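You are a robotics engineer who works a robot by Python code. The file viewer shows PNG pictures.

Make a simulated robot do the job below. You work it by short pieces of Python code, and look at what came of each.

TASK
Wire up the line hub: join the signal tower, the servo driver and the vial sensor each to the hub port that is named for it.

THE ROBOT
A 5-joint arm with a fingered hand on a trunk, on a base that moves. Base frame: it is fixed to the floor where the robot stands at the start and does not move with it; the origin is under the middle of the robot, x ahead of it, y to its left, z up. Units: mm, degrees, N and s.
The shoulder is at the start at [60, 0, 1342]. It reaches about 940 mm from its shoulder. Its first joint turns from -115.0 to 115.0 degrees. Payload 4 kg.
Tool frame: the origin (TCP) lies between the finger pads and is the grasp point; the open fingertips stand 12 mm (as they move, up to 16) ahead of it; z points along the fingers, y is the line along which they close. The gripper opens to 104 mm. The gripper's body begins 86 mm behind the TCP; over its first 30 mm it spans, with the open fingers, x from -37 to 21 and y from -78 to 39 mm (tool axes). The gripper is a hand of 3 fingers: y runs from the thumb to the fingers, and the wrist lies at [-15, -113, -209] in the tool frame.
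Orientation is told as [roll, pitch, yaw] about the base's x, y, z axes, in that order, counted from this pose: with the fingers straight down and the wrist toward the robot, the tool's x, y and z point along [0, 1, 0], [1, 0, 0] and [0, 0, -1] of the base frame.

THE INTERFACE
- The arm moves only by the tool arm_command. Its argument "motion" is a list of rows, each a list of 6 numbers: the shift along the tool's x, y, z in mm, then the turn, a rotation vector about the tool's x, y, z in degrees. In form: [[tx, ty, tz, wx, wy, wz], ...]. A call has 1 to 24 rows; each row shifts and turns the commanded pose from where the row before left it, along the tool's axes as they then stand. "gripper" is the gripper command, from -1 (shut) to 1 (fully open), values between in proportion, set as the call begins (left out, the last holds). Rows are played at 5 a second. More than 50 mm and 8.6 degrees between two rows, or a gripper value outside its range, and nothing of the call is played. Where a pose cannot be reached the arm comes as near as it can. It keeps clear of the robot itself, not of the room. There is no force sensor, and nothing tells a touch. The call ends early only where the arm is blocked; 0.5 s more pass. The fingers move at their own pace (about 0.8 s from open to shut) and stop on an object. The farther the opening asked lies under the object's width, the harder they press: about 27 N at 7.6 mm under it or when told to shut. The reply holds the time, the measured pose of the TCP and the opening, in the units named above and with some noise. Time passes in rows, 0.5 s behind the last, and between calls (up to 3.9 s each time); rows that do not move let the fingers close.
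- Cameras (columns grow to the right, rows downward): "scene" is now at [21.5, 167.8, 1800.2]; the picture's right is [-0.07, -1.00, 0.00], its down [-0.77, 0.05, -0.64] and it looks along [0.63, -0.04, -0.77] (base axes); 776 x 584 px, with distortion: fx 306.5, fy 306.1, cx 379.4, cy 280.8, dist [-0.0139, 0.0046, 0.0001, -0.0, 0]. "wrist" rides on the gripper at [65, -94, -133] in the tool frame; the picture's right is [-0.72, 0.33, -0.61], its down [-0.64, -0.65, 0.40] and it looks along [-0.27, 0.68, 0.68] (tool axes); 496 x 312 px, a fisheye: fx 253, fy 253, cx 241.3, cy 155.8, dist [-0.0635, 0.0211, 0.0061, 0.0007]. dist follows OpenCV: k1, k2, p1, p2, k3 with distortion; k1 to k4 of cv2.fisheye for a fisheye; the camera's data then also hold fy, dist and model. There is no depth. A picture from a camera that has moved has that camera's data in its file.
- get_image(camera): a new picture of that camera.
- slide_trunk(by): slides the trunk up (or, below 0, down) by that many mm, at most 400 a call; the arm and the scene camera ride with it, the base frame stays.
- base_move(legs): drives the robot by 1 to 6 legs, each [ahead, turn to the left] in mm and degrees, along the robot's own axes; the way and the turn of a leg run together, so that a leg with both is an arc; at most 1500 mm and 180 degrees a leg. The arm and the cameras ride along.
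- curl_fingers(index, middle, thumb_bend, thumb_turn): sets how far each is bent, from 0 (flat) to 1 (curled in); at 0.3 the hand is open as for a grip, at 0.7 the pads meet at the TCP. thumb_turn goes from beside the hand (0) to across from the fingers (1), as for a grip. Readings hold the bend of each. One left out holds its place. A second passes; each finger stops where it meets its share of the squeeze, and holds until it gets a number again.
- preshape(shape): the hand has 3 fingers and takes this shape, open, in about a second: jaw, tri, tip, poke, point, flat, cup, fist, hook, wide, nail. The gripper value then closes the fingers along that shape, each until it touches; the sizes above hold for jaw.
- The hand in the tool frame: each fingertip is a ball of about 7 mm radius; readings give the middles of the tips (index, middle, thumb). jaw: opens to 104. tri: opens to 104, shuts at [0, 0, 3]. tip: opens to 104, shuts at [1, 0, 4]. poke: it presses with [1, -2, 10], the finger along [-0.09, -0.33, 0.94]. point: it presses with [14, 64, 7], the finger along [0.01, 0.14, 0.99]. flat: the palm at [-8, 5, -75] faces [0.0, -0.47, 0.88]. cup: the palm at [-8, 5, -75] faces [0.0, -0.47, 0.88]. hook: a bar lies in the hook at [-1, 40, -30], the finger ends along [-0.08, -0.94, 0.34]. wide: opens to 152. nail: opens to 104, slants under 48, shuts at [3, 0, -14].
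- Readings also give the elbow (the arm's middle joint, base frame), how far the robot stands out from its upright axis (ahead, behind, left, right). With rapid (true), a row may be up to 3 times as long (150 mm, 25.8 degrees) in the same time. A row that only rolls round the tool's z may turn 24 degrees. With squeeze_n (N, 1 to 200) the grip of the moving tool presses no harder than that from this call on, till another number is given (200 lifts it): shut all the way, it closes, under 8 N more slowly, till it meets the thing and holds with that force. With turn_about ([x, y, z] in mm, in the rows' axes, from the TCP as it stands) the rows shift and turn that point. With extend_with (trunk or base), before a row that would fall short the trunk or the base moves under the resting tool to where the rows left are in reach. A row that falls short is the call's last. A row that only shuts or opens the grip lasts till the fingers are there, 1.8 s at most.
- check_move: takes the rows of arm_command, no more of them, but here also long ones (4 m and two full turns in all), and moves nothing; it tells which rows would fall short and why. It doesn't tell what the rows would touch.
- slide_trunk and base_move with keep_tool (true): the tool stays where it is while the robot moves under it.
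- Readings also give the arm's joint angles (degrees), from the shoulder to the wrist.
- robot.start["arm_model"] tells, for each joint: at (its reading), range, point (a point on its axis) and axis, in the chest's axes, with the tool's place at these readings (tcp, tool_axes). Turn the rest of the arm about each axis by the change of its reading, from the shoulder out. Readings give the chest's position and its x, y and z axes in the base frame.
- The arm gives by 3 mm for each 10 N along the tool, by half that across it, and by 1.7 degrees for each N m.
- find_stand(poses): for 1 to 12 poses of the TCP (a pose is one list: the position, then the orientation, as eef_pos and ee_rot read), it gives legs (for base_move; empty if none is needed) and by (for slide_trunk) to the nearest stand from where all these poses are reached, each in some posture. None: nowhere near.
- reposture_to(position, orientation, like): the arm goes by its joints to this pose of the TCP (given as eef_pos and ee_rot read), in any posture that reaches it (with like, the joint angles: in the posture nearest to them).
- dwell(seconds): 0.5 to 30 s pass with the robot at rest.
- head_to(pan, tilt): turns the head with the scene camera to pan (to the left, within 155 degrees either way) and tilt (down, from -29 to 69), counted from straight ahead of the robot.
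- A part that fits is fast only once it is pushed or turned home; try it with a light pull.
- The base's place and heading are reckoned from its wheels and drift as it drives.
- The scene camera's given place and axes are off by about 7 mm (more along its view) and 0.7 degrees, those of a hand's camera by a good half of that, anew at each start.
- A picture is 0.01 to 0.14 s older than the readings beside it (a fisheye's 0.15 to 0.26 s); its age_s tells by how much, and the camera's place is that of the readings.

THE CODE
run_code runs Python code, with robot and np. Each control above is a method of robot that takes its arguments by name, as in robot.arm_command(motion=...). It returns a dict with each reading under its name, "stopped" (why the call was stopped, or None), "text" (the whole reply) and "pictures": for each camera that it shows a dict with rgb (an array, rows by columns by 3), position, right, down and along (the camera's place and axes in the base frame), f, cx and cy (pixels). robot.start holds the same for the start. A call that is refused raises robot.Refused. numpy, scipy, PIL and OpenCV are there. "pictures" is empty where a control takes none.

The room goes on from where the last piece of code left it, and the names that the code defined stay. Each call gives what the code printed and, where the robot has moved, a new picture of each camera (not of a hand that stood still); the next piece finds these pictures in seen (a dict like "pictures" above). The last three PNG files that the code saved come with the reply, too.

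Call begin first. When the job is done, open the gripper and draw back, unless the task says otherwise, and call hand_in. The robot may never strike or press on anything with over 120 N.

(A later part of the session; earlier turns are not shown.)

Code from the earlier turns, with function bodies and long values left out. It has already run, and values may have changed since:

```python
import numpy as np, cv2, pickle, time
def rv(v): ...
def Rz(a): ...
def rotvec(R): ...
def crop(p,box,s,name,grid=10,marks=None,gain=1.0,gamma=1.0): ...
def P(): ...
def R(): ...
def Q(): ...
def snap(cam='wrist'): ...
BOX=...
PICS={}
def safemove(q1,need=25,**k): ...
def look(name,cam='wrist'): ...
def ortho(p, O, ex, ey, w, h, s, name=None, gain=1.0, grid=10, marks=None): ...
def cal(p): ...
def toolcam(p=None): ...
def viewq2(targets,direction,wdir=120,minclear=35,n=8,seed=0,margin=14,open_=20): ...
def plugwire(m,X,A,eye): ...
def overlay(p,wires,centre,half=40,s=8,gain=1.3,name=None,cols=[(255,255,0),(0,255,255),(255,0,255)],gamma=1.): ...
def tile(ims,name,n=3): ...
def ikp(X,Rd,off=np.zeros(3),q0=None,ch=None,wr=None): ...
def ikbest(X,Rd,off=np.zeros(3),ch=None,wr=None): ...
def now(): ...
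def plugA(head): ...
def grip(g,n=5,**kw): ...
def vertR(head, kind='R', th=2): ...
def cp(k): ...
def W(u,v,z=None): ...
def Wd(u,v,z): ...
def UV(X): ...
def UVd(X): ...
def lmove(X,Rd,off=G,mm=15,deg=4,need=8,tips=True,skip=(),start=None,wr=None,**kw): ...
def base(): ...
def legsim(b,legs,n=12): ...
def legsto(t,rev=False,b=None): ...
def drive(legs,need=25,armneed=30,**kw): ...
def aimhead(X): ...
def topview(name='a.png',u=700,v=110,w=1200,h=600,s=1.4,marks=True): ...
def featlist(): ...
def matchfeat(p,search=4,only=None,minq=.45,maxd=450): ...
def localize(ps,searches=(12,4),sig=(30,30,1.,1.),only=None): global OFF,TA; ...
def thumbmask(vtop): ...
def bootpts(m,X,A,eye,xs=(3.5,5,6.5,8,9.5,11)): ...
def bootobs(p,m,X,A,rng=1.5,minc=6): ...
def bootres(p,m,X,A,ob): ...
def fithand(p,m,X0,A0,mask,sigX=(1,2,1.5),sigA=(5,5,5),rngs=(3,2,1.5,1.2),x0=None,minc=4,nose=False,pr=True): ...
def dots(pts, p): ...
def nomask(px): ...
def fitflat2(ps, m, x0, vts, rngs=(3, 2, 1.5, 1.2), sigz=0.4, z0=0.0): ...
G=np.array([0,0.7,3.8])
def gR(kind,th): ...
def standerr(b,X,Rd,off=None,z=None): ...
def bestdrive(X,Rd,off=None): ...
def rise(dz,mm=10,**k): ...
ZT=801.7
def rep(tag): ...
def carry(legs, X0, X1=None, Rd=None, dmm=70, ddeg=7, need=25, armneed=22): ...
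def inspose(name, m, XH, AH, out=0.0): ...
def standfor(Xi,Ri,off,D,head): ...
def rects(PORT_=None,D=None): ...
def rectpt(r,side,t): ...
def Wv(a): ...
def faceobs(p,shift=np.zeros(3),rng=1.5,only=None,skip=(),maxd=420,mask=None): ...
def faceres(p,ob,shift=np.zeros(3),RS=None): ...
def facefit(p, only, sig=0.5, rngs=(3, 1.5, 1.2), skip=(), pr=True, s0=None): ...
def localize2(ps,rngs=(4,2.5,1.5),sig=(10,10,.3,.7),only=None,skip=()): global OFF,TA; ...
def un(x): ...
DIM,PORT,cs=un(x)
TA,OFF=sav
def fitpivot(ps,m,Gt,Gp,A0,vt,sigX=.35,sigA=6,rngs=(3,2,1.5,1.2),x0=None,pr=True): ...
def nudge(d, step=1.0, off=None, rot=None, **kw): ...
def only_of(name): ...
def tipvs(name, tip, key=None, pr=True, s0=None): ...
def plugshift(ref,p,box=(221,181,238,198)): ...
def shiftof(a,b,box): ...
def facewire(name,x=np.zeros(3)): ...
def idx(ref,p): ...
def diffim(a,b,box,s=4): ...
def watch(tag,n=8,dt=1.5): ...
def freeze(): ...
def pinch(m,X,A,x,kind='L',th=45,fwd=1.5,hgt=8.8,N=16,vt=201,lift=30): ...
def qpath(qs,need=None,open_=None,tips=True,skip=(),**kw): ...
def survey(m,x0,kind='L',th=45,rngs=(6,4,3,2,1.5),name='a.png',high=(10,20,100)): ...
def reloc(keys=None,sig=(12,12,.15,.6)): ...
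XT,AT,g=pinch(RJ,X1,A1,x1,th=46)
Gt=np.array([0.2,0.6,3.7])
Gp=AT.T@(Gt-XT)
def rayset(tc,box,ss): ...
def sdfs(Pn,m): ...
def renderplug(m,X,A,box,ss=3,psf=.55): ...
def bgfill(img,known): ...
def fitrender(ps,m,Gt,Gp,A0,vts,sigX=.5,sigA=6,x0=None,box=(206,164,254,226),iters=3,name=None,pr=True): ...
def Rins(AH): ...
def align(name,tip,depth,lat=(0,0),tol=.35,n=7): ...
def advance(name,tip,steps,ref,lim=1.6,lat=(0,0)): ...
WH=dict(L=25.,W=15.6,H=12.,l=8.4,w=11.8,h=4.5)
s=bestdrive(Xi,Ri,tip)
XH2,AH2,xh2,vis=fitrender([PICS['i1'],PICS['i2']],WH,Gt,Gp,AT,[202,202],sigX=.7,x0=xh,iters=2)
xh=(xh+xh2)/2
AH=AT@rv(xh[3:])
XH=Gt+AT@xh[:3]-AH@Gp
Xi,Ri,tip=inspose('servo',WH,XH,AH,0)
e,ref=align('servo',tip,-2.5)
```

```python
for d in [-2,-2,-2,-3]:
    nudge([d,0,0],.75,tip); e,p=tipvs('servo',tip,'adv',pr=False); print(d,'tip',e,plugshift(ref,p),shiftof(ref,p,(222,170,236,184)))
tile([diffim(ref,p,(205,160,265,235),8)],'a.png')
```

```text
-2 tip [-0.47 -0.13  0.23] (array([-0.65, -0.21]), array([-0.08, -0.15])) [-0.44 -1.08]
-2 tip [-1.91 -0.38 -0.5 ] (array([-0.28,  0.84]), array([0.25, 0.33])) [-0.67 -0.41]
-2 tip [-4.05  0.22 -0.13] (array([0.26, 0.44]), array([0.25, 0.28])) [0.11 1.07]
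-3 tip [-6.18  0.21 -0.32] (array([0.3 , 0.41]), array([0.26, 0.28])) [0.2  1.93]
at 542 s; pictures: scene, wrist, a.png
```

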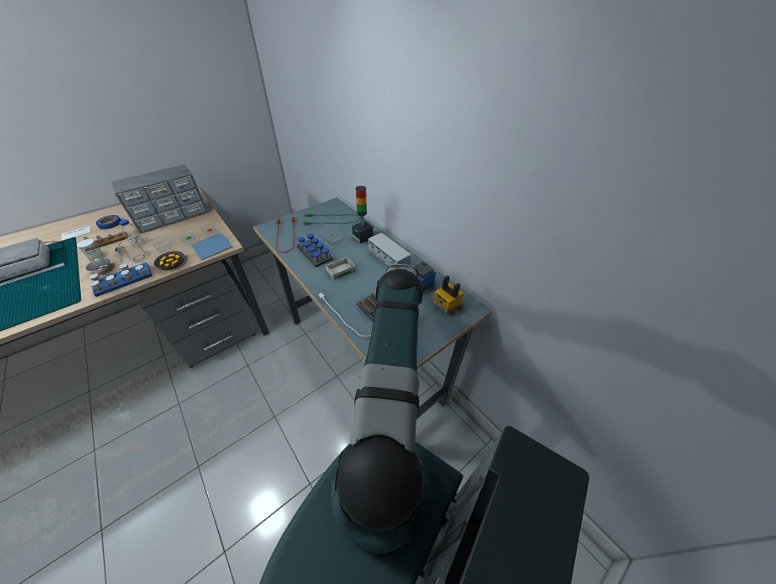

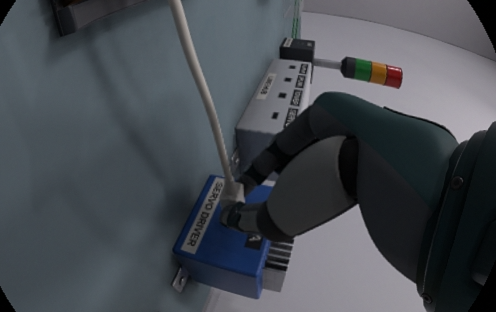

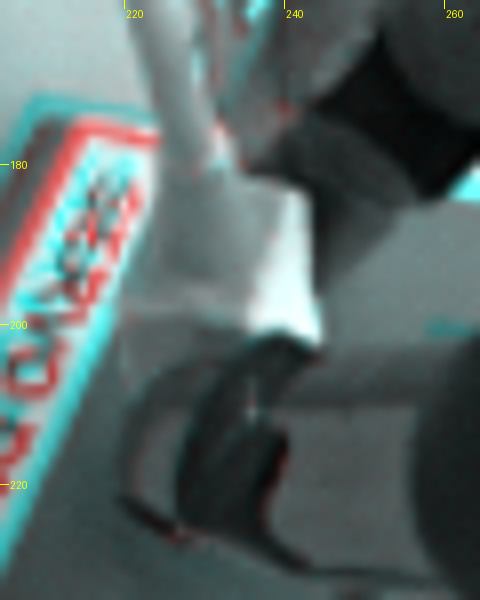

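```python
lib24 = r'''
def poke(name,tip,lat,d0=-4.2,steps=(1.6,1.4,1.4),lim=1.3):
    for i in range(6):
        e,p=tipvs(name,tip,'al',pr=False); d=np.array([d0,lat[0],lat[1]])-e
        if np.abs(d[1:]).max()<.4 and abs(d[0])<.9: break
        nudge(d*(.8 if np.linalg.norm(d)<1.5 else 1),1.5,tip)
    ref=p; log=[]
    for s_ in steps:
        c=np.clip((np.array(lat)-e[1:])*.5,-.5,.5); nudge([s_,c[0],c[1]],.75,tip); e,p=tipvs(name,tip,'adv',pr=False); a,b=plugshift(ref,p)
        log.append('%s>%s'%(np.round(e,1),np.round(a,1)))
        if not np.linalg.norm(a)<lim:
            print(lat,'blocked',*log); nudge([d0-e[0]-.5,0,0],1.2,tip); return False,ref
    print(lat,'FREE',*log); return True,ref
'''
open('lib24.py','w').write(lib24); exec(lib24)
for lat in [(-.8,1.6),(0.3,2.2),(-1.6,.8),(-1.,2.8),(-.8,-.4),(0.3,-.9)]:
    ok,ref=poke('servo',tip,lat)
    if ok: break
```

```text
(-0.8, 1.6) blocked [-3.  -1.1  2.5]>[-1.1 -1.5]
(0.3, 2.2) FREE [-1.9  1.2  1.9]>[-0.  -0.4] [-1.4  0.8  2.2]>[ 0.3 -1. ] [-0.2  0.3  2.1]>[-0.2 -0.8]
at 553 s; pictures: scene, wrist
```

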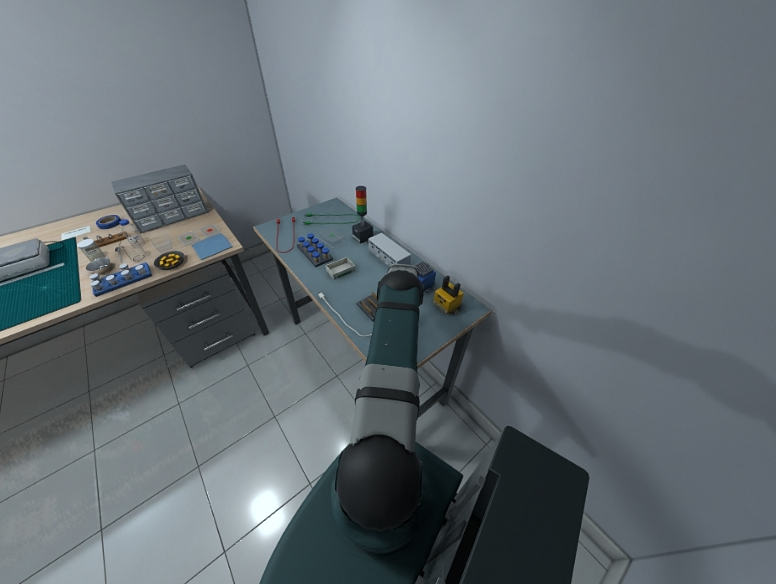

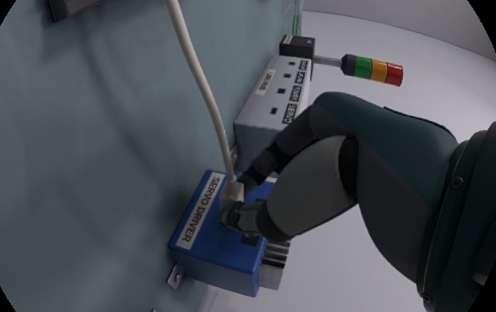

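```python
lib25 = r'''
def plugshift(ref,p): return shiftof(ref,p,(232,179,247,199)),shiftof(ref,p,(226,206,250,224))
def push(name,tip,steps,ref,lat,lag=2.2,lim=2.):
    e0,p=tipvs(name,tip,'adv',pr=False); e=e0; cmd=e0[0]
    for d in steps:
        c=np.clip((np.array(lat)-e[1:])*.4,-.4,.4) if lat is not None else np.zeros(2)
        nudge([d,c[0],c[1]],.75,tip); cmd+=d; e,p=tipvs(name,tip,'adv',pr=False); a,b=plugshift(ref,p)
        print('cmd %.1f'%cmd,'tip',np.round(e,1),'plug',np.round(a,1),'thumb',np.round(b,1))
        if abs(cmd-e[0])>lag or not np.linalg.norm(a)<lim: return cmd,e,False
    return cmd,e,True
'''
open('lib25.py','w').write(lib25); exec(lib25)
cmd,e,ok=push('servo',tip,[1.2]*3,ref,(0.3,2.0))
```

```text
cmd 1.0 tip [0.3 0.3 2.2] plug [ 0.2 -0. ] thumb [-0.7 -0.4]
cmd 2.2 tip [0.6 0.2 2.5] plug [ 0.3 -0.2] thumb [-0.9 -0.6]
cmd 3.4 tip [1.4 0.2 2. ] plug [-0.  -0.7] thumb [-1.1 -0.6]
at 556 s; pictures: scene, wrist
```

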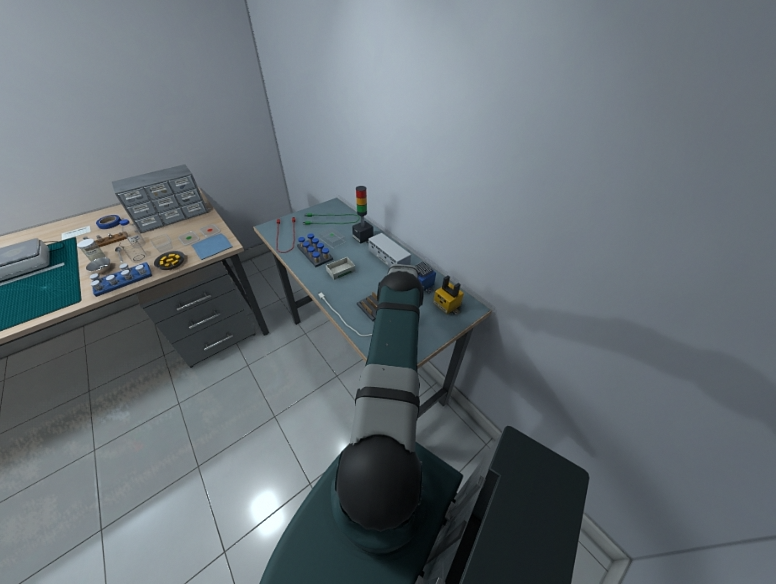

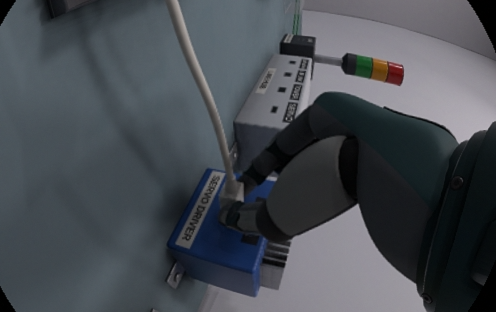

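```python
lib26 = r'''
def attempt(name,tip,lat,d0=-1.6):
    for i in range(8):
        e,p=tipvs(name,tip,'al',pr=False); d=np.array([d0,lat[0],lat[1]])-e
        if np.abs(d[1:]).max()<.35 and abs(d[0])<.8: break
        nudge(d*(.8 if np.linalg.norm(d)<1.5 else 1),1.,tip)
    print('try',lat,'from',np.round(e,1)); ref=p
    cmd,e,ok=push(name,tip,[1.1]*6,ref,lat,lag=2.0)
    if not ok and e[0]<2.5: nudge([-2.5-cmd,0,0],1.,tip); return False,ref,cmd
    return True,ref,cmd
'''
open('lib26.py','w').write(lib26); exec(lib26)
nudge([-6,0,0],1,tip)
for lat in [(0,-.3),(0,-1.2),(-.8,0),(.8,-.3)]:
    ok,ref,cmd=attempt('servo',tip,lat)
    if ok: break
```

```text
try (0, -0.3) from [-1.7 -0.1 -0.4]
cmd -0.6 tip [-1.2 -0.1 -0.3] plug [ 0.  -0.1] thumb [-0.  0.]
cmd 0.5 tip [-0.5 -0.3  0. ] plug [ 0.1 -0.2] thumb [-0. -0.]
cmd 1.6 tip [ 0.1 -0.1 -0. ] plug [-0.  -0.4] thumb [-0.2 -0.4]
cmd 2.7 tip [ 1.1 -0.  -0.6] plug [-0.3 -0.8] thumb [-0.3 -0.4]
cmd 3.8 tip [ 1.1 -0.3 -0.1] plug [-0.1 -0.7] thumb [-0.3 -0.5]
try (0, -1.2) from [-1.8  0.  -1.1]
cmd -0.7 tip [-1.9 -0.2 -0.8] plug [0.1 0. ] thumb [-0.  0.]
cmd 0.4 tip [-0.8 -0.1 -1.3] plug [-0.3 -0.4] thumb [-0.3 -0.3]
cmd 1.5 tip [-0.6 -0.5 -1.1] plug [-0.3 -0.5] thumb [-0.3 -0.4]
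try (-0.8, 0) from [-1.2 -0.6 -0.2]
cmd -0.1 tip [-0.9 -0.9  0.2] plug [0.1 0.1] thumb [ 0. -0.]
cmd 1.0 tip [-0.5 -0.6 -0.1] plug [-0.  -0.2] thumb [-0.1 -0.1]
cmd 2.1 tip [-0.2 -0.4 -0.2] plug [-0.2 -0.4] thumb [-0.2 -0.3]
try (0.8, -0.3) from [-1.3  0.7 -0.3]
cmd -0.2 tip [-0.8  1.2  0.2] plug [ 0.1 -0.1] thumb [-0.2 -0.3]
cmd 0.9 tip [-0.6  1.   0.4] plug [ 0.1 -0.1] thumb [-0.3 -0.4]
cmd 2.0 tip [0.2 0.8 0.2] plug [-0.1 -0.5] thumb [-0.8 -0.4]
cmd 3.1 tip [1.5 1.2 0.4] plug [-0.2 -1. ] thumb [-1.1 -0.7]
cmd 4.2 tip [2.3 1.6 0.1] plug [-0.4 -1.2] thumb [-1.3 -0.9]
cmd 5.3 tip [ 2.4  1.2 -0.6] plug [-0.8 -1.7] thumb [-1.3 -1. ]
at 603 s; pictures: scene, wrist
```

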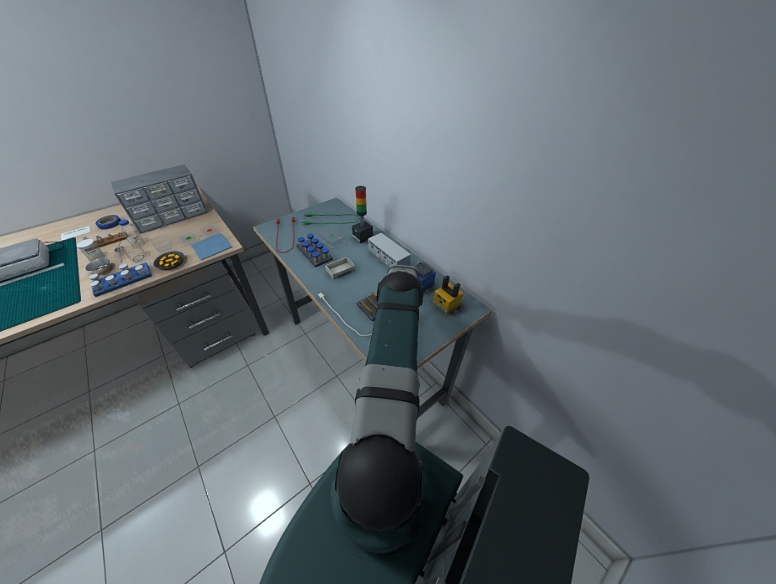

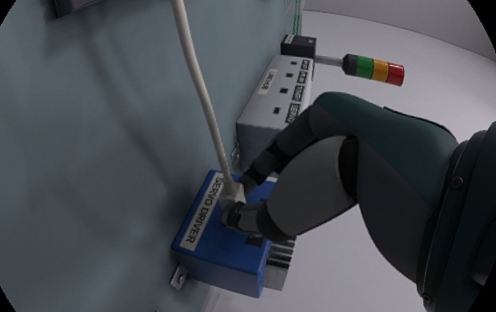

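```python
sav=(TA,OFF.copy()); TA=10.35; OFF=np.zeros(3); ims=[]
for k,n in [('cal6','hSERVO'),('cal6','hTOWER'),('cal10','hSERVO'),('cal8','hUPLINK'),('b','servo'),('t','sensor'),('c','tower'),('cal3','hTOWER')]:
    ims.append(ortho(cp(k),W(PORT[n][0],PORT[n][1],840),Wd(0,-1,0),[0,0,1],24,18,15,gain=2.6,grid=5))
TA,OFF=sav; tile(ims,'a.png',n=4)
```

```text
at 603 s; pictures: a.png
```

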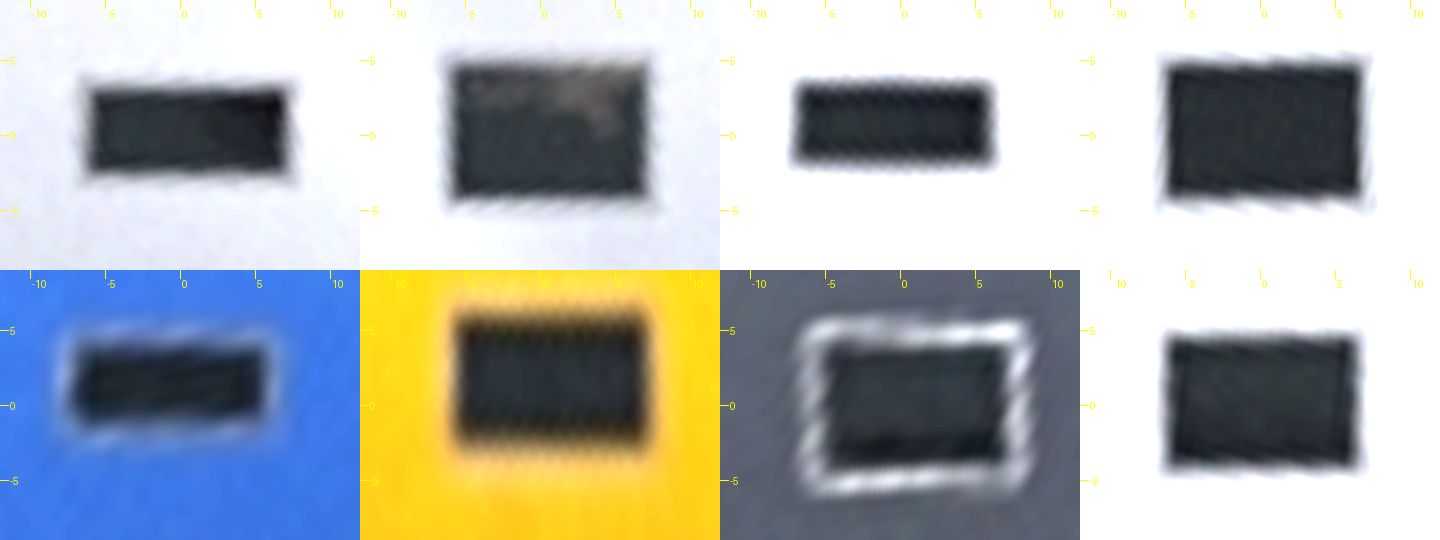

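```python
lib27 = r'''
LOG=[]
def attempt(name,tip,lat,d0=-2.,nmax=6):
    for i in range(8):
        e,p=tipvs(name,tip,'al',pr=False); d=np.array([d0,lat[0],lat[1]])-e
        if np.abs(d[1:]).max()<.35 and abs(d[0])<.8: break
        nudge(d*(.8 if np.linalg.norm(d)<1.5 else 1),1.,tip)
    ref=p; cmd=e[0]; E=[]; txt=''
    for j in range(nmax):
        c=np.clip((np.array(lat)-e[1:])*.4,-.4,.4); nudge([1.3,c[0],c[1]],.65,tip); cmd+=1.3
        e,p=tipvs(name,tip,'adv',pr=False); a,b=plugshift(ref,p); dp=e[0]+a[1]/.82; E.append(e); txt+=' %.1f:%.1f'%(cmd,dp)
        if cmd-dp>3. or not np.linalg.norm(a)<2: break
    at=np.mean([x[1:] for x in E[:3]],axis=0); ok=dp>2.3; LOG.append((name,at,dp))
    print('try',lat,'at',np.round(at,1),'cmd:depth',txt,'plug',np.round(a,1),'thumb',np.round(b,1),'IN' if ok else '')
    if not ok: nudge([-2.8-cmd,0,0],1.,tip)
    return ok,ref,cmd
'''
open('lib27.py','w').write(lib27); exec(lib27)
print(plugshift(PICS['i2'],look('tmp')))
for lat in [(.6,1.1),(.6,.3),(.6,1.9),(.7,-.7),(1.5,1.2),(-.6,1.0)]:
    ok,ref,cmd=attempt('servo',tip,lat)
    if ok: break
```

```text
(array([-0.  ,  0.06]), array([0.32, 0.39]))
try (0.6, 1.1) at [0.6 1.3] cmd:depth  -1.2:-2.1 0.1:-0.9 1.4:-0.3 2.7:-0.4 plug [ 0.  -0.6] thumb [-0.3 -0.4] 
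try (0.6, 0.3) at [0.5 0.4] cmd:depth  -0.5:-1.8 0.8:-0.6 2.1:-0.5 3.4:-0.0 plug [-0.1 -0.7] thumb [-0.8 -0.3] 
try (0.6, 1.9) at [0.5 1.8] cmd:depth  -1.0:-1.9 0.3:-0.5 1.6:-0.6 2.9:-0.2 plug [-0.  -0.5] thumb [-0.4 -0.3] 
try (0.7, -0.7) at [ 1.  -0.7] cmd:depth  -0.8:-1.3 0.5:-0.5 1.8:-0.6 3.1:-0.3 plug [-0.2 -0.9] thumb [-0.9 -0.6] 
try (1.5, 1.2) at [1.6 1.2] cmd:depth  -0.9:-2.3 0.4:-1.8 1.7:-0.6 3.0:-0.3 plug [-0.4 -1.1] thumb [-1.2 -0.7] 
try (-0.6, 1.0) at [-0.4  1.3] cmd:depth  -0.6:-1.4 0.7:-1.5 2.0:-1.7 plug [ 0.2 -0.9] thumb [-0.3 -0.6]
at 664 s; pictures: scene, wrist
```

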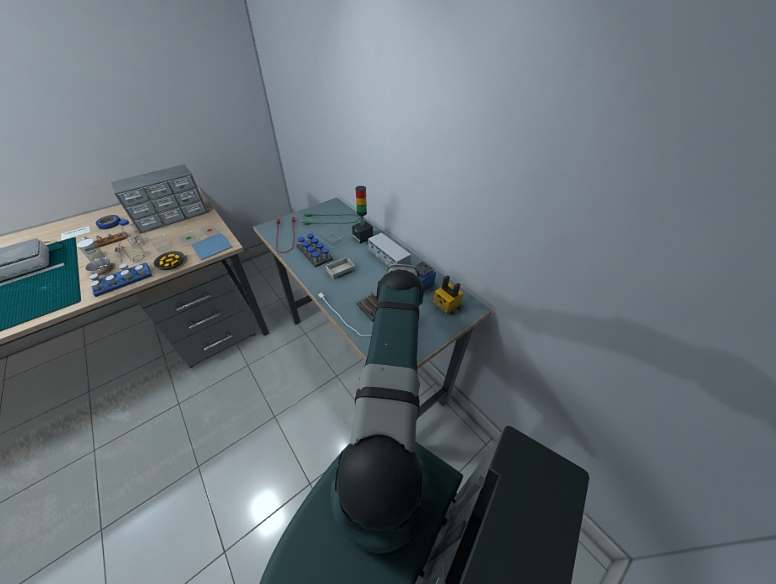

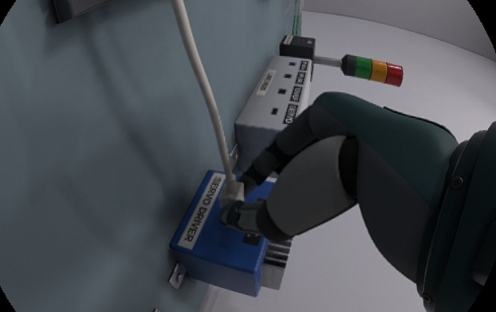

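```python
p,Rm=now(); print('attitude error',UVd(rotvec(Rm@AH@plugA(0).T)))
lat=(.6,.5)
for i in range(8):
    e,p=tipvs('servo',tip,'al',pr=False); d=np.array([-2,lat[0],lat[1]])-e
    if np.abs(d[1:]).max()<.35 and abs(d[0])<.8: break
    nudge(d*(.8 if np.linalg.norm(d)<1.5 else 1),1.,tip)
ref=p
cmd,e,ok=push('servo',tip,[1.3]*7,ref,lat,lag=6,lim=3)
tile([overlay(toolcam(p),[plugwire(WH,XH,AH,toolcam()['position'])],G,half=40,s=6,gain=1.7) for p in [ref,PICS['adv']]],'a.png',n=3)
```

```text
attitude error [-0.08  0.08  0.34]
cmd -1.1 tip [-1.9  1.1  0.4] plug [ 0.  -0.1] thumb [ 0. -0.]
cmd 0.2 tip [-0.7  0.7  0.6] plug [ 0.  -0.2] thumb [ 0. -0.]
cmd 1.5 tip [0.3 0.6 0.7] plug [ 0.1 -0.2] thumb [-0.1 -0.1]
cmd 2.8 tip [1.3 0.9 0.8] plug [-0.1 -0.6] thumb [-0.5 -0.3]
cmd 4.1 tip [1.3 0.6 1. ] plug [ 0.  -0.6] thumb [-0.4 -0.5]
cmd 5.4 tip [2.2 0.8 1.1] plug [-0.2 -1. ] thumb [-0.9 -0.5]
cmd 6.7 tip [3.  0.9 1. ] plug [-0.3 -1.4] thumb [-1.  -0.7]
at 674 s; pictures: scene, wrist, a.png
```

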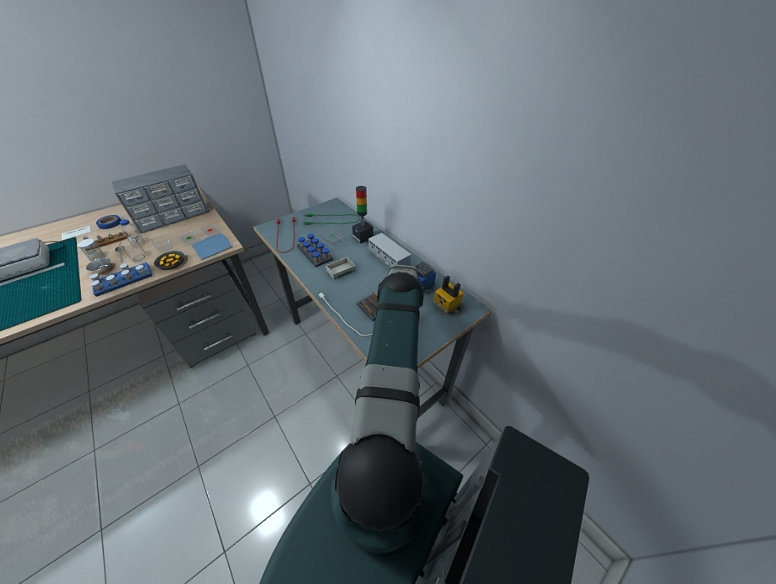

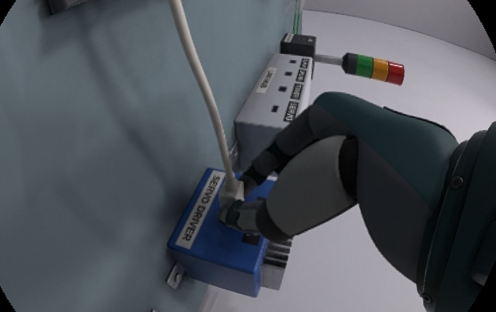

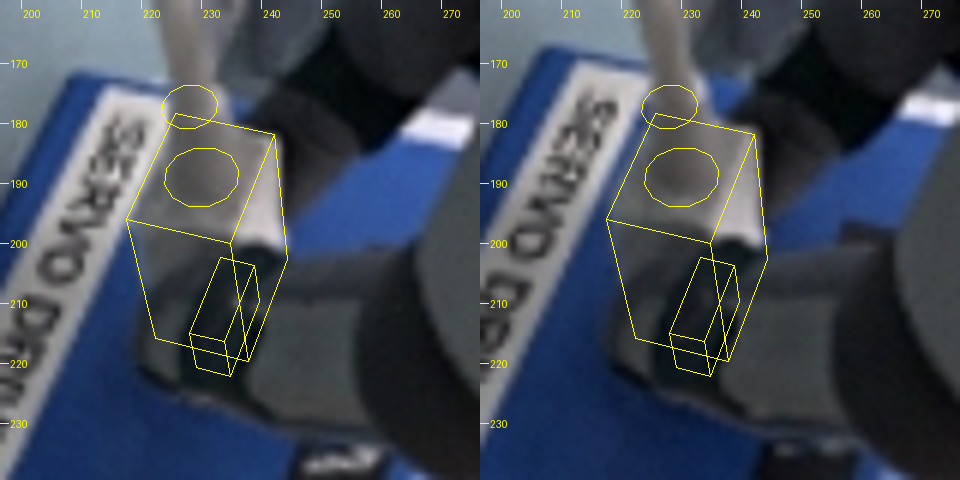

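```python
def rep(tag):
    e,p=tipvs('servo',tip,'adv',pr=False); a,b=plugshift(ref,p); dp=e[0]+a[1]/.82; print(tag,'tip',np.round(e,1),'plug',np.round(a,1),'thumb',np.round(b,1),'depth %.1f'%dp); return dp
seq=[('roll+4',[0,0,0],[4,0,-1.8]),('roll-4',[0,0,0],[-8,0,3.6]),('roll0',[0,0,0],[4,0,-1.8]),('down',[0,0,-1.5],None),('up',[0,0,3],None),('mid',[0,0,-1.5],None),('left',[0,1.5,0],None),('right',[0,-3,0],None),('mid',[0,1.5,0],None)]
for tag,d,r in seq:
    nudge(d,.5,tip,rot=r)
    if rep(tag)>3.3: break
```

```text
roll+4 tip [3.4 0.6 1.1] plug [-0.6 -1.2] thumb [-0.9 -0.5] depth 2.0
roll-4 tip [3.8 0.7 1.5] plug [-0.2 -1.4] thumb [-1.3 -1.1] depth 2.2
roll0 tip [3.7 0.4 1.1] plug [-0.3 -1.4] thumb [-1.1 -0.7] depth 2.0
down tip [3.6 0.3 0.4] plug [-0.4 -1.2] thumb [-1.1 -0.7] depth 2.0
up tip [4.  0.4 1.4] plug [-0.3 -1.3] thumb [-1.1 -0.7] depth 2.4
mid tip [3.7 0.6 1.3] plug [-0.1 -1.2] thumb [-1.1 -0.7] depth 2.3
left tip [4.  1.1 1.1] plug [-0.2 -1.5] thumb [-1.1 -0.7] depth 2.2
right tip [ 4.  -0.3  1.2] plug [-0. -1.] thumb [-0.7 -0.7] depth 2.8
mid tip [4.  0.3 1.1] plug [-0.2 -1.4] thumb [-1.  -0.6] depth 2.2
at 687 s; pictures: scene, wrist
```

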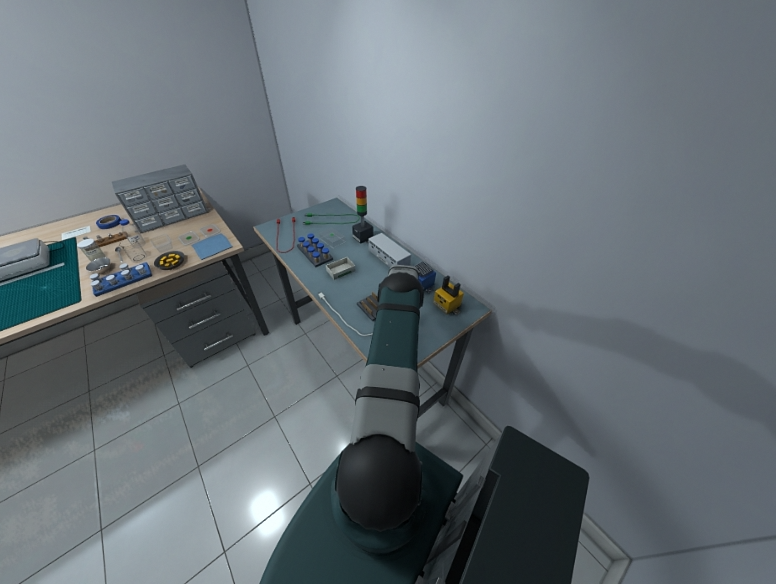

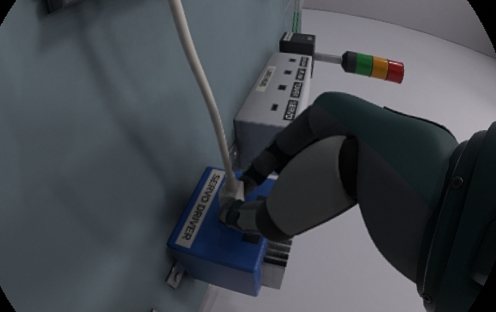

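```python
cmd=6.7
for i in range(8):
    nudge([1.3,0,0],.65,tip); cmd+=1.3; dp=rep('cmd %.1f'%cmd)
    if cmd-dp>8: break
tile([overlay(toolcam(p),[plugwire(WH,XH,AH,toolcam()['position'])],G,half=40,s=6,gain=1.7) for p in [ref,PICS['adv']]],'a.png',n=3)
```

```text
cmd 8.0 tip [4.  0.4 1.1] plug [-0.2 -1.4] thumb [-1.  -0.6] depth 2.3
cmd 9.3 tip [4.4 0.4 1.1] plug [-0.3 -1.7] thumb [-1.1 -0.9] depth 2.3
cmd 10.6 tip [6.3 0.2 0.9] plug [-0.4 -1.6] thumb [-1.1 -1. ] depth 4.3
cmd 11.9 tip [7.6 0.1 0.6] plug [-0.4 -1.7] thumb [-1.2 -1. ] depth 5.5
cmd 13.2 tip [8.3 0.  0.6] plug [-0.5 -1.8] thumb [-1.3 -0.9] depth 6.1
cmd 14.5 tip [ 8.8 -0.2  0.7] plug [-0.5 -2. ] thumb [-1.4 -1. ] depth 6.3
at 694 s; pictures: scene, wrist, a.png
```

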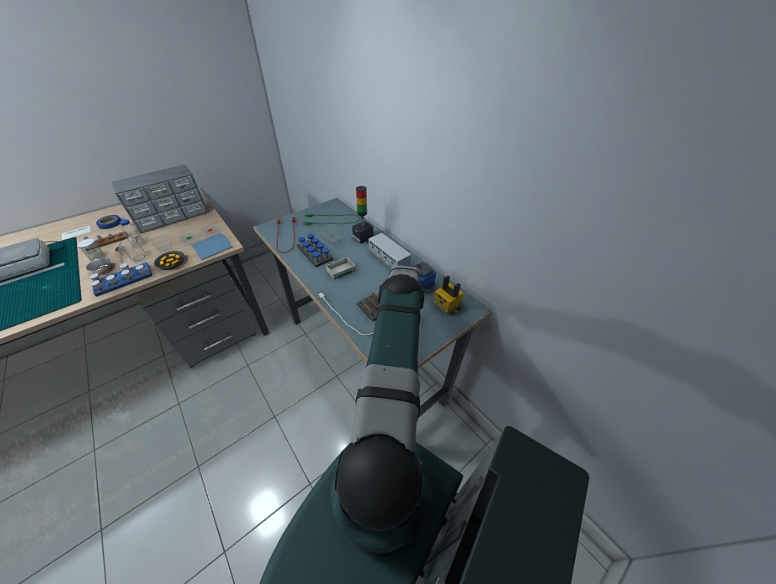

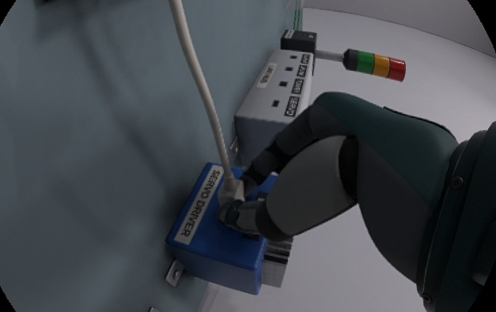

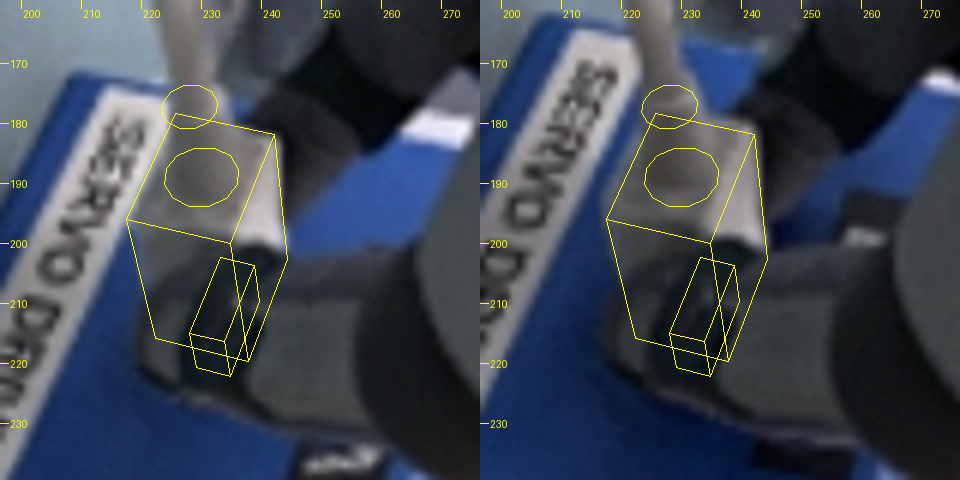

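```python
for d in [1.3,1.3,-4,-3,-2,-1.5,-1.5]:
    nudge([d,0,0],.65,tip); cmd+=d; dp=rep('cmd %.1f'%cmd)
```

```text
cmd 15.8 tip [ 9.2 -0.3  0.6] plug [-0.6 -2.2] thumb [-1.4 -1.1] depth 6.5
cmd 17.1 tip [ 9.9 -0.3  0.6] plug [-0.9 -2.6] thumb [-1.8 -1.1] depth 6.7
cmd 13.1 tip [ 9.1 -0.3  0.5] plug [-0.6 -1.7] thumb [-1.5 -1. ] depth 7.1
cmd 10.1 tip [ 8.7 -0.4  0.4] plug [-0.5 -1.4] thumb [-1.2 -0.6] depth 7.0
cmd 8.1 tip [ 7.7 -0.3  0.2] plug [-0.2 -0.4] thumb [-0.6 -0.1] depth 7.2
cmd 6.6 tip [ 7.4 -0.2  0.1] plug [-0.2 -0.4] thumb [-0.3 -0.1] depth 6.9
cmd 5.1 tip [ 7.  -0.2  0. ] plug [-0.1 -0.1] thumb [0.  0.2] depth 6.9
at 704 s; pictures: scene, wrist
```

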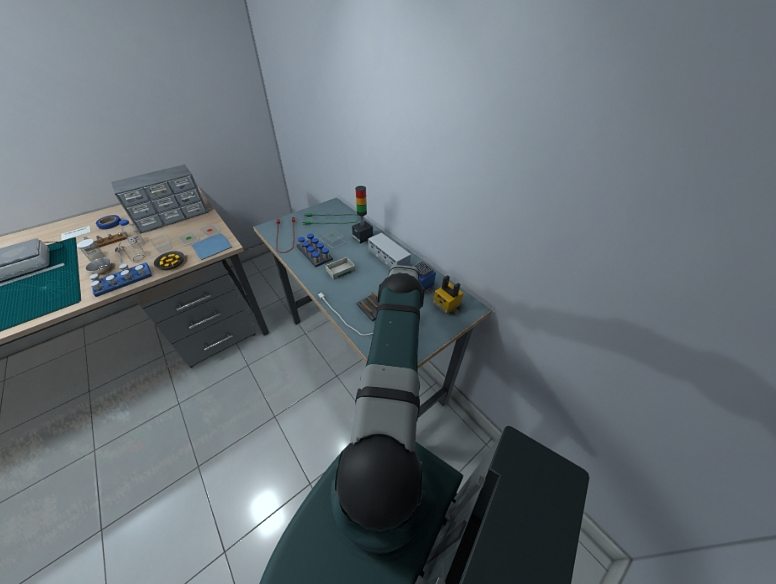

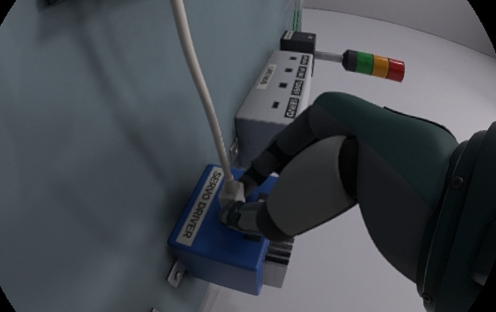

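```python
nudge([10,0,0],1.3,tip); rep('home'); nudge([-8,0,0],1.3,tip); rep('free')
grip(-0.35,n=6); 
nudge([-12,0,25],5,tip); rise(50)
q=viewq2([W(800,-173.7,840)],Wd(.12,0.1,-1),minclear=30,open_=26)
safemove(q,need=25,open_=26); p=cal(look('chk'))
im=ortho(p,W(795,-173.7,846),Wd(0,-1,0),Wd(1,0,0),70,70,9,'a.png',gain=1.5)
```

```text
home tip [9.4 0.1 0.6] plug [-1. -2.] thumb [-1.6 -0.7] depth 6.9
free tip [ 7.8 -0.3  0.3] plug [-0.2 -0.6] thumb [-0.4 -0.1] depth 7.1
gap 34.3 tips [[0.0, 24.3, 4.4], [-8.1, -4.3, -48.6], [0.4, -26.0, 1.9]] None
at [ 782.83 -169.72  916.63] err [-0.89  2.63 -0.29] rot err [0.13 0.08 0.02] q [ 62.1  71.6  64.4 -13.3 -58.9] gap 34.3
view q [71.32 79.91 43.35 -7.8   0.83] cam [ 734.68 -232.96 1028.18] dist 208 px [[60.0, 270.0]] (np.float64(32.2), 'servo', 15)
safemove lift 5 clear 21.5
at 719 s; pictures: scene, wrist, a.png
```

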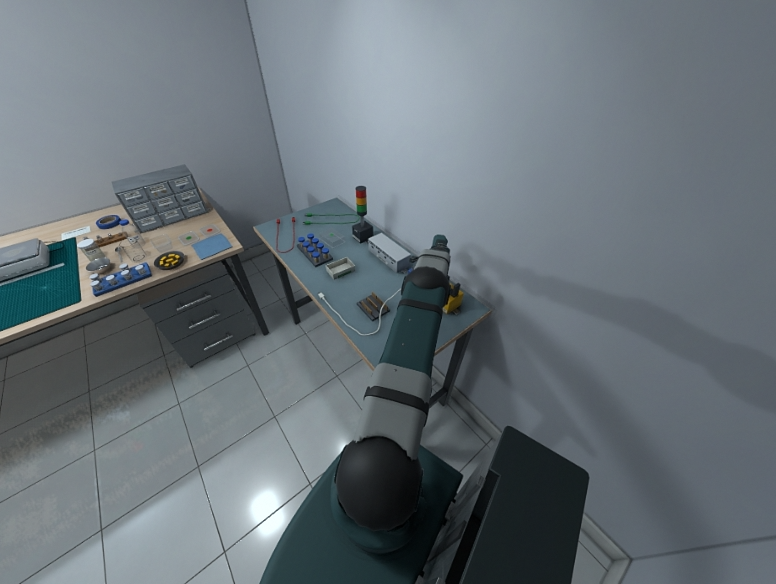

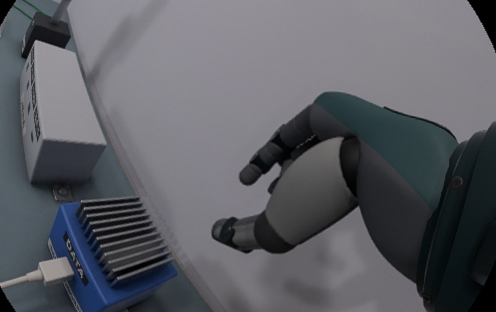

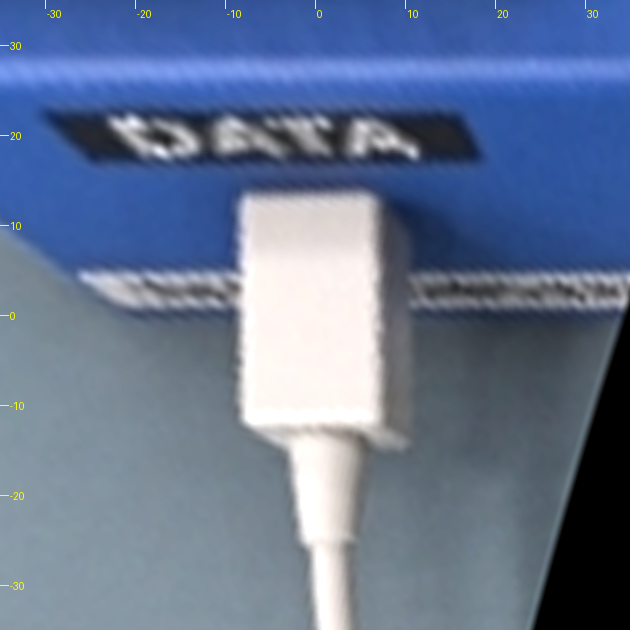

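```python
BOX['wplug']=(772,809,-183,-165,45)
def tuck(q1=None):
    q=Q(); qt=np.array([q[0] if q1 is None else q1,30,105,10,0.]); return safemove(qt,need=30,open_=30)
tuck(75)
b=base(); L1=[[400,0]]; b1=legsim(b,L1)[-1]; drive(L1+legsto((75,-20),b=b1))
aimhead(W(650,-60)); 
q=viewq2([W(809,65,845),W(809,-31,845),W(809,-173,845)],Wd(1,0,-.7),minclear=45,open_=26)
safemove(q,need=30,open_=26); reloc()
tuck(30); topview();
```

```text
safemove lift 0 clear 32.1
legs [[400.0, 0.0], [0.0, -12.5], [372.8, 0.0]] base clear 38 arm clear 120.9
base [ 91.24 -20.77  93.66] wanted [ 75.   -20.    94.58] None
view q [105.09  62.46  93.15 -48.45 -25.43] cam [633.9  -13.63 962.23] dist 213 px [[49.0, 48.0], [94.0, 150.0], [177.0, 270.0]] (np.float64(48.1), 'servo', 15)
safemove lift 0 clear 48.1
localize du,dv,dz,dyaw [ 6.09 -5.6   0.02 -0.33] feat [['hUPLINK.port', 'hUPLINK.lab', 'hTOWER.port', 'hTOWER.lab', 'hSERVO.port', 'hSERVO.lab']] res px 0.05 TA 11.01 OFF [3.8  3.41 0.01]
localize2 du,dv,dz,dyaw [-0.4  -0.01  0.03 -0.17] sd [0.39 0.41 0.15 0.11] n [357] med [0.08] TA 10.84 OFF [2.98 5.66 0.05]
safemove lift 0 clear 31.4
at 738 s; pictures: scene, wrist, a.png
```

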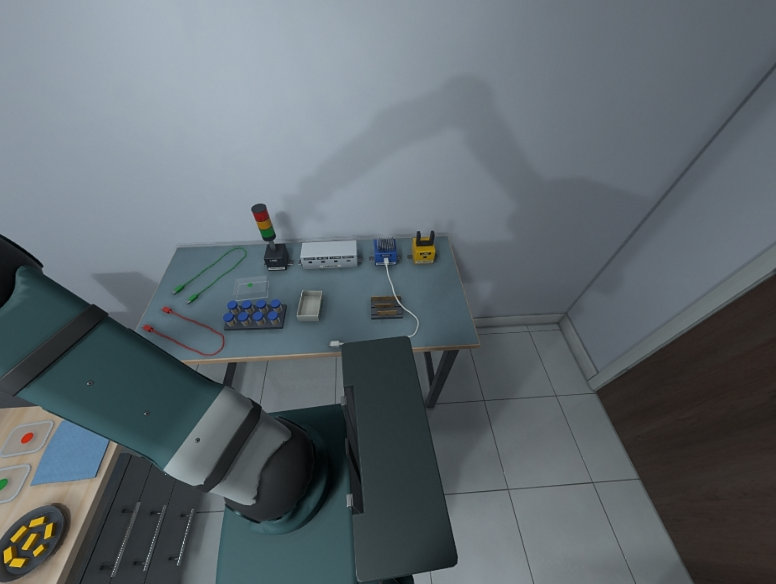

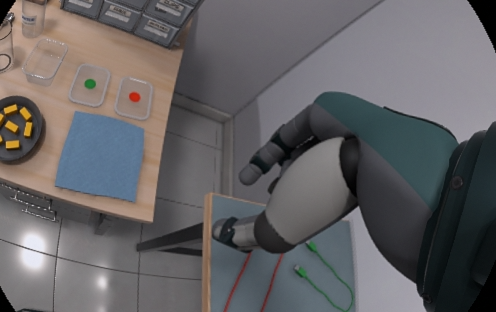

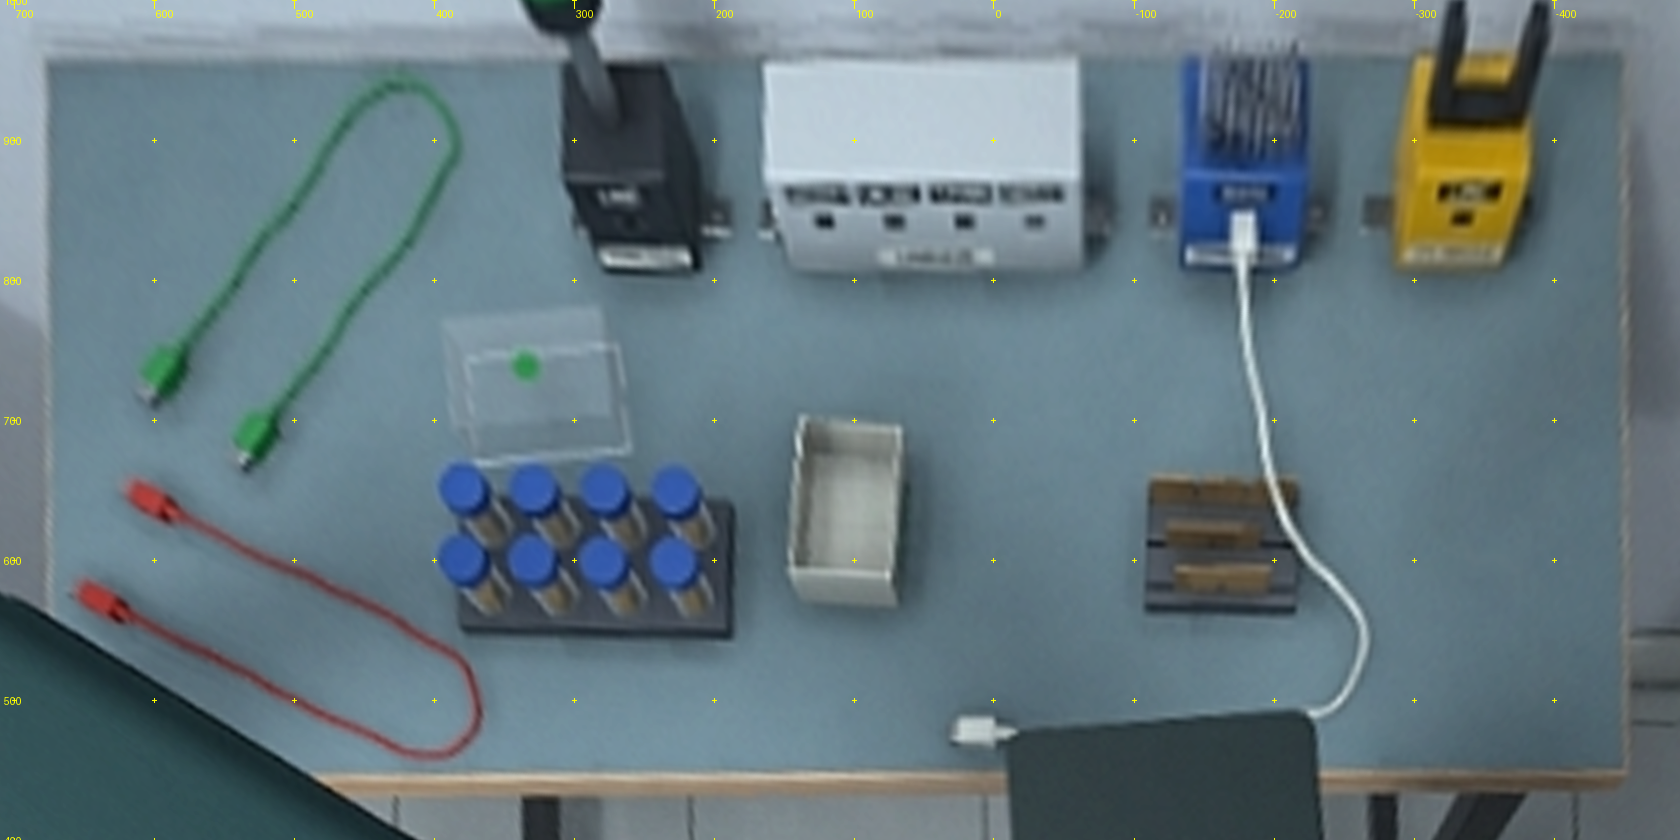

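```python
lib28 = r'''
def bestth(X,A,kind,ths=range(-30,46,3)):
    c=[(np.linalg.norm(r[2])+5*r[1],th,r[0]) for th in ths for r in [ikbest(X,A@gR(kind,th),G)]]; c.sort(key=lambda a:a[0]); print('best slant',c[0][1],'err',round(c[0][0],1),c[0][2]); return c[0][1]
def hoverR(m,x0,th,h=60,kind='R'):
    X=W(x0[0],x0[1],ZT+m['H']/2); A=plugA(x0[2]); q,dp,de=ikbest(X+[0,0,h],A@gR(kind,th),G)
    safemove(q,need=25,open_=26); p=cal(look('s0'))
    X,A,x=fitflat2([p],m,x0,[None],rngs=(7,5,3,2,1.5),sigz=.1)
    overlay(p,[plugwire(m,X,A,p['position'])],X,half=32,s=7,gain=1.5,name='a.png'); return X,A,x
def pinchR(m,X,A,th,kind='R',fwd=-1,hgt=8.9,N=18,yaw=0):
    Rg=Rz(yaw)@A@gR(kind,th); Xg=X+A@[fwd,0,hgt-m['H']/2]
    lmove(Xg+[0,0,10],Rg,off=G,mm=8,tips=False); lmove(Xg,Rg,off=G,mm=3,tips=False)
    grip(-0.55,n=4); grip(-1,n=5,squeeze_n=N); freeze(); rise(25,mm=6); look('p6')
'''
open('lib28.py','w').write(lib28); exec(lib28)
x0=[478,14,86]; th=bestth(W(478,14,ZT+9),plugA(86),'R',range(-12,13,2))
X1,A1,x1=hoverR(WH,x0,th)
```

```text
best slant -2 err 0.7 [ 99.59  58.42 132.33 -49.59  -2.26]
safemove lift 0 clear 28.7
fit u,v,head,dz [476.07  14.04  88.92  -0.  ] n [114] med 0.29
at 744 s; pictures: scene, wrist, a.png
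```

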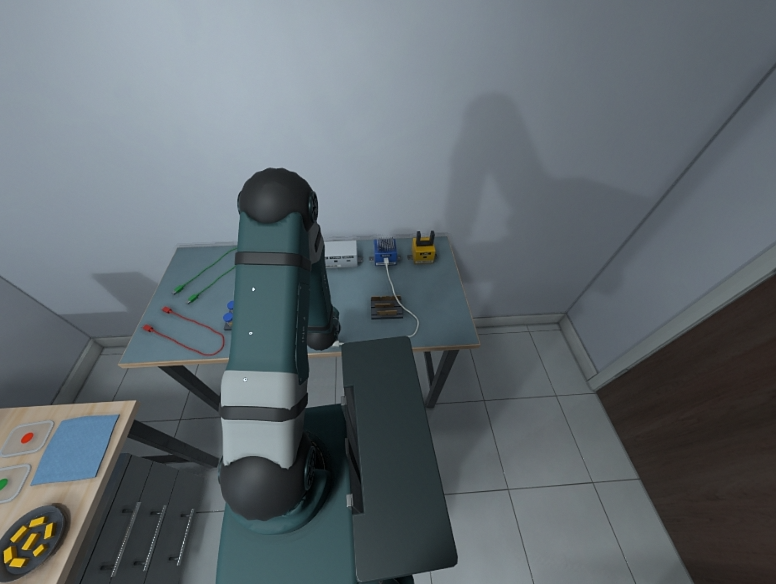

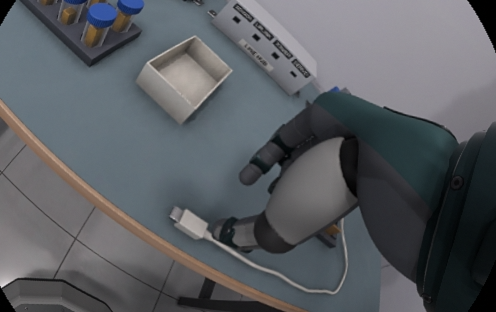

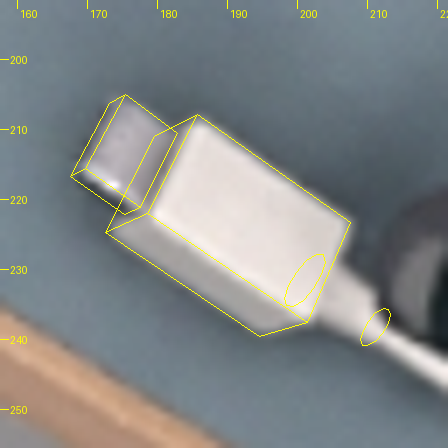

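```python
pinchR(WH,X1,A1,0)
lmove(W(500,0,ZT+150),vertR(85,th=0),off=G,need=20,mm=20)
lmove(W(600,-50,ZT+340),vertR(85,th=0),off=G,need=20,mm=20)
lmove(W(690,-60,ZT+450),vertR(80,th=0),off=G,need=20,mm=15); look('t')
print(UV(P())-[772,-174,840],np.linalg.norm(UV(P())-[772,-174,840]))
crop(snap('scene'),(250,120,490,360),4,'a.png',grid=0);
```

```text
at [475.45  13.35 817.48] err [-0.6   0.31 -3.12] rot err [-2.1   0.4  -1.62] q [ 99.6  56.9 133.3 -48.7  -3.4] gap 34.6
at [475.5   12.19 810.7 ] err [-0.55 -0.84  0.1 ] rot err [-2.18  0.41 -1.74] q [ 99.8  58.2 132.5 -49.2  -3.5] gap 34.6
gap 24.0 tips [[0.3, 19.1, 4.1], [-8.1, -4.3, -48.6], [-0.4, -19.9, 3.5]] None
gap 12.0 tips [[1.9, 12.0, 4.1], [-8.8, -3.5, -56.6], [-0.3, -12.8, 2.1]] None
frozen gap 10.0 [1.9, 12.0, 4.1] [0.3, -13.0, 2.6]
at [476.99  12.7  836.23] err [1.35 0.6  0.41] rot err [ 0.08 -0.01  0.06] q [ 99.7  53.2 135.2 -47.   -3.4] gap 10.0
at [499.25  -0.2  951.48] err [-0.75 -0.2  -0.22] rot err [-0.06 -0.19  0.28] q [101.2  38.4 109.8  31.6  -2.2] gap 9.9
at [ 600.23  -48.77 1141.13] err [ 0.23  1.23 -0.57] rot err [-0.02  0.21 -0.17] q [104.9  35.4  77.7  67.1  -5.5] gap 9.9
at [ 689.44  -61.39 1252.5 ] err [-0.56 -1.39  0.8 ] rot err [-0.42 -2.3   0.  ] q [104.8  60.2  14.8 102.6  -0.6] gap 9.8
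[-81.47 112.26 415.05] 437.6179255680769
at 762 s; pictures: scene, wrist, a.png
```

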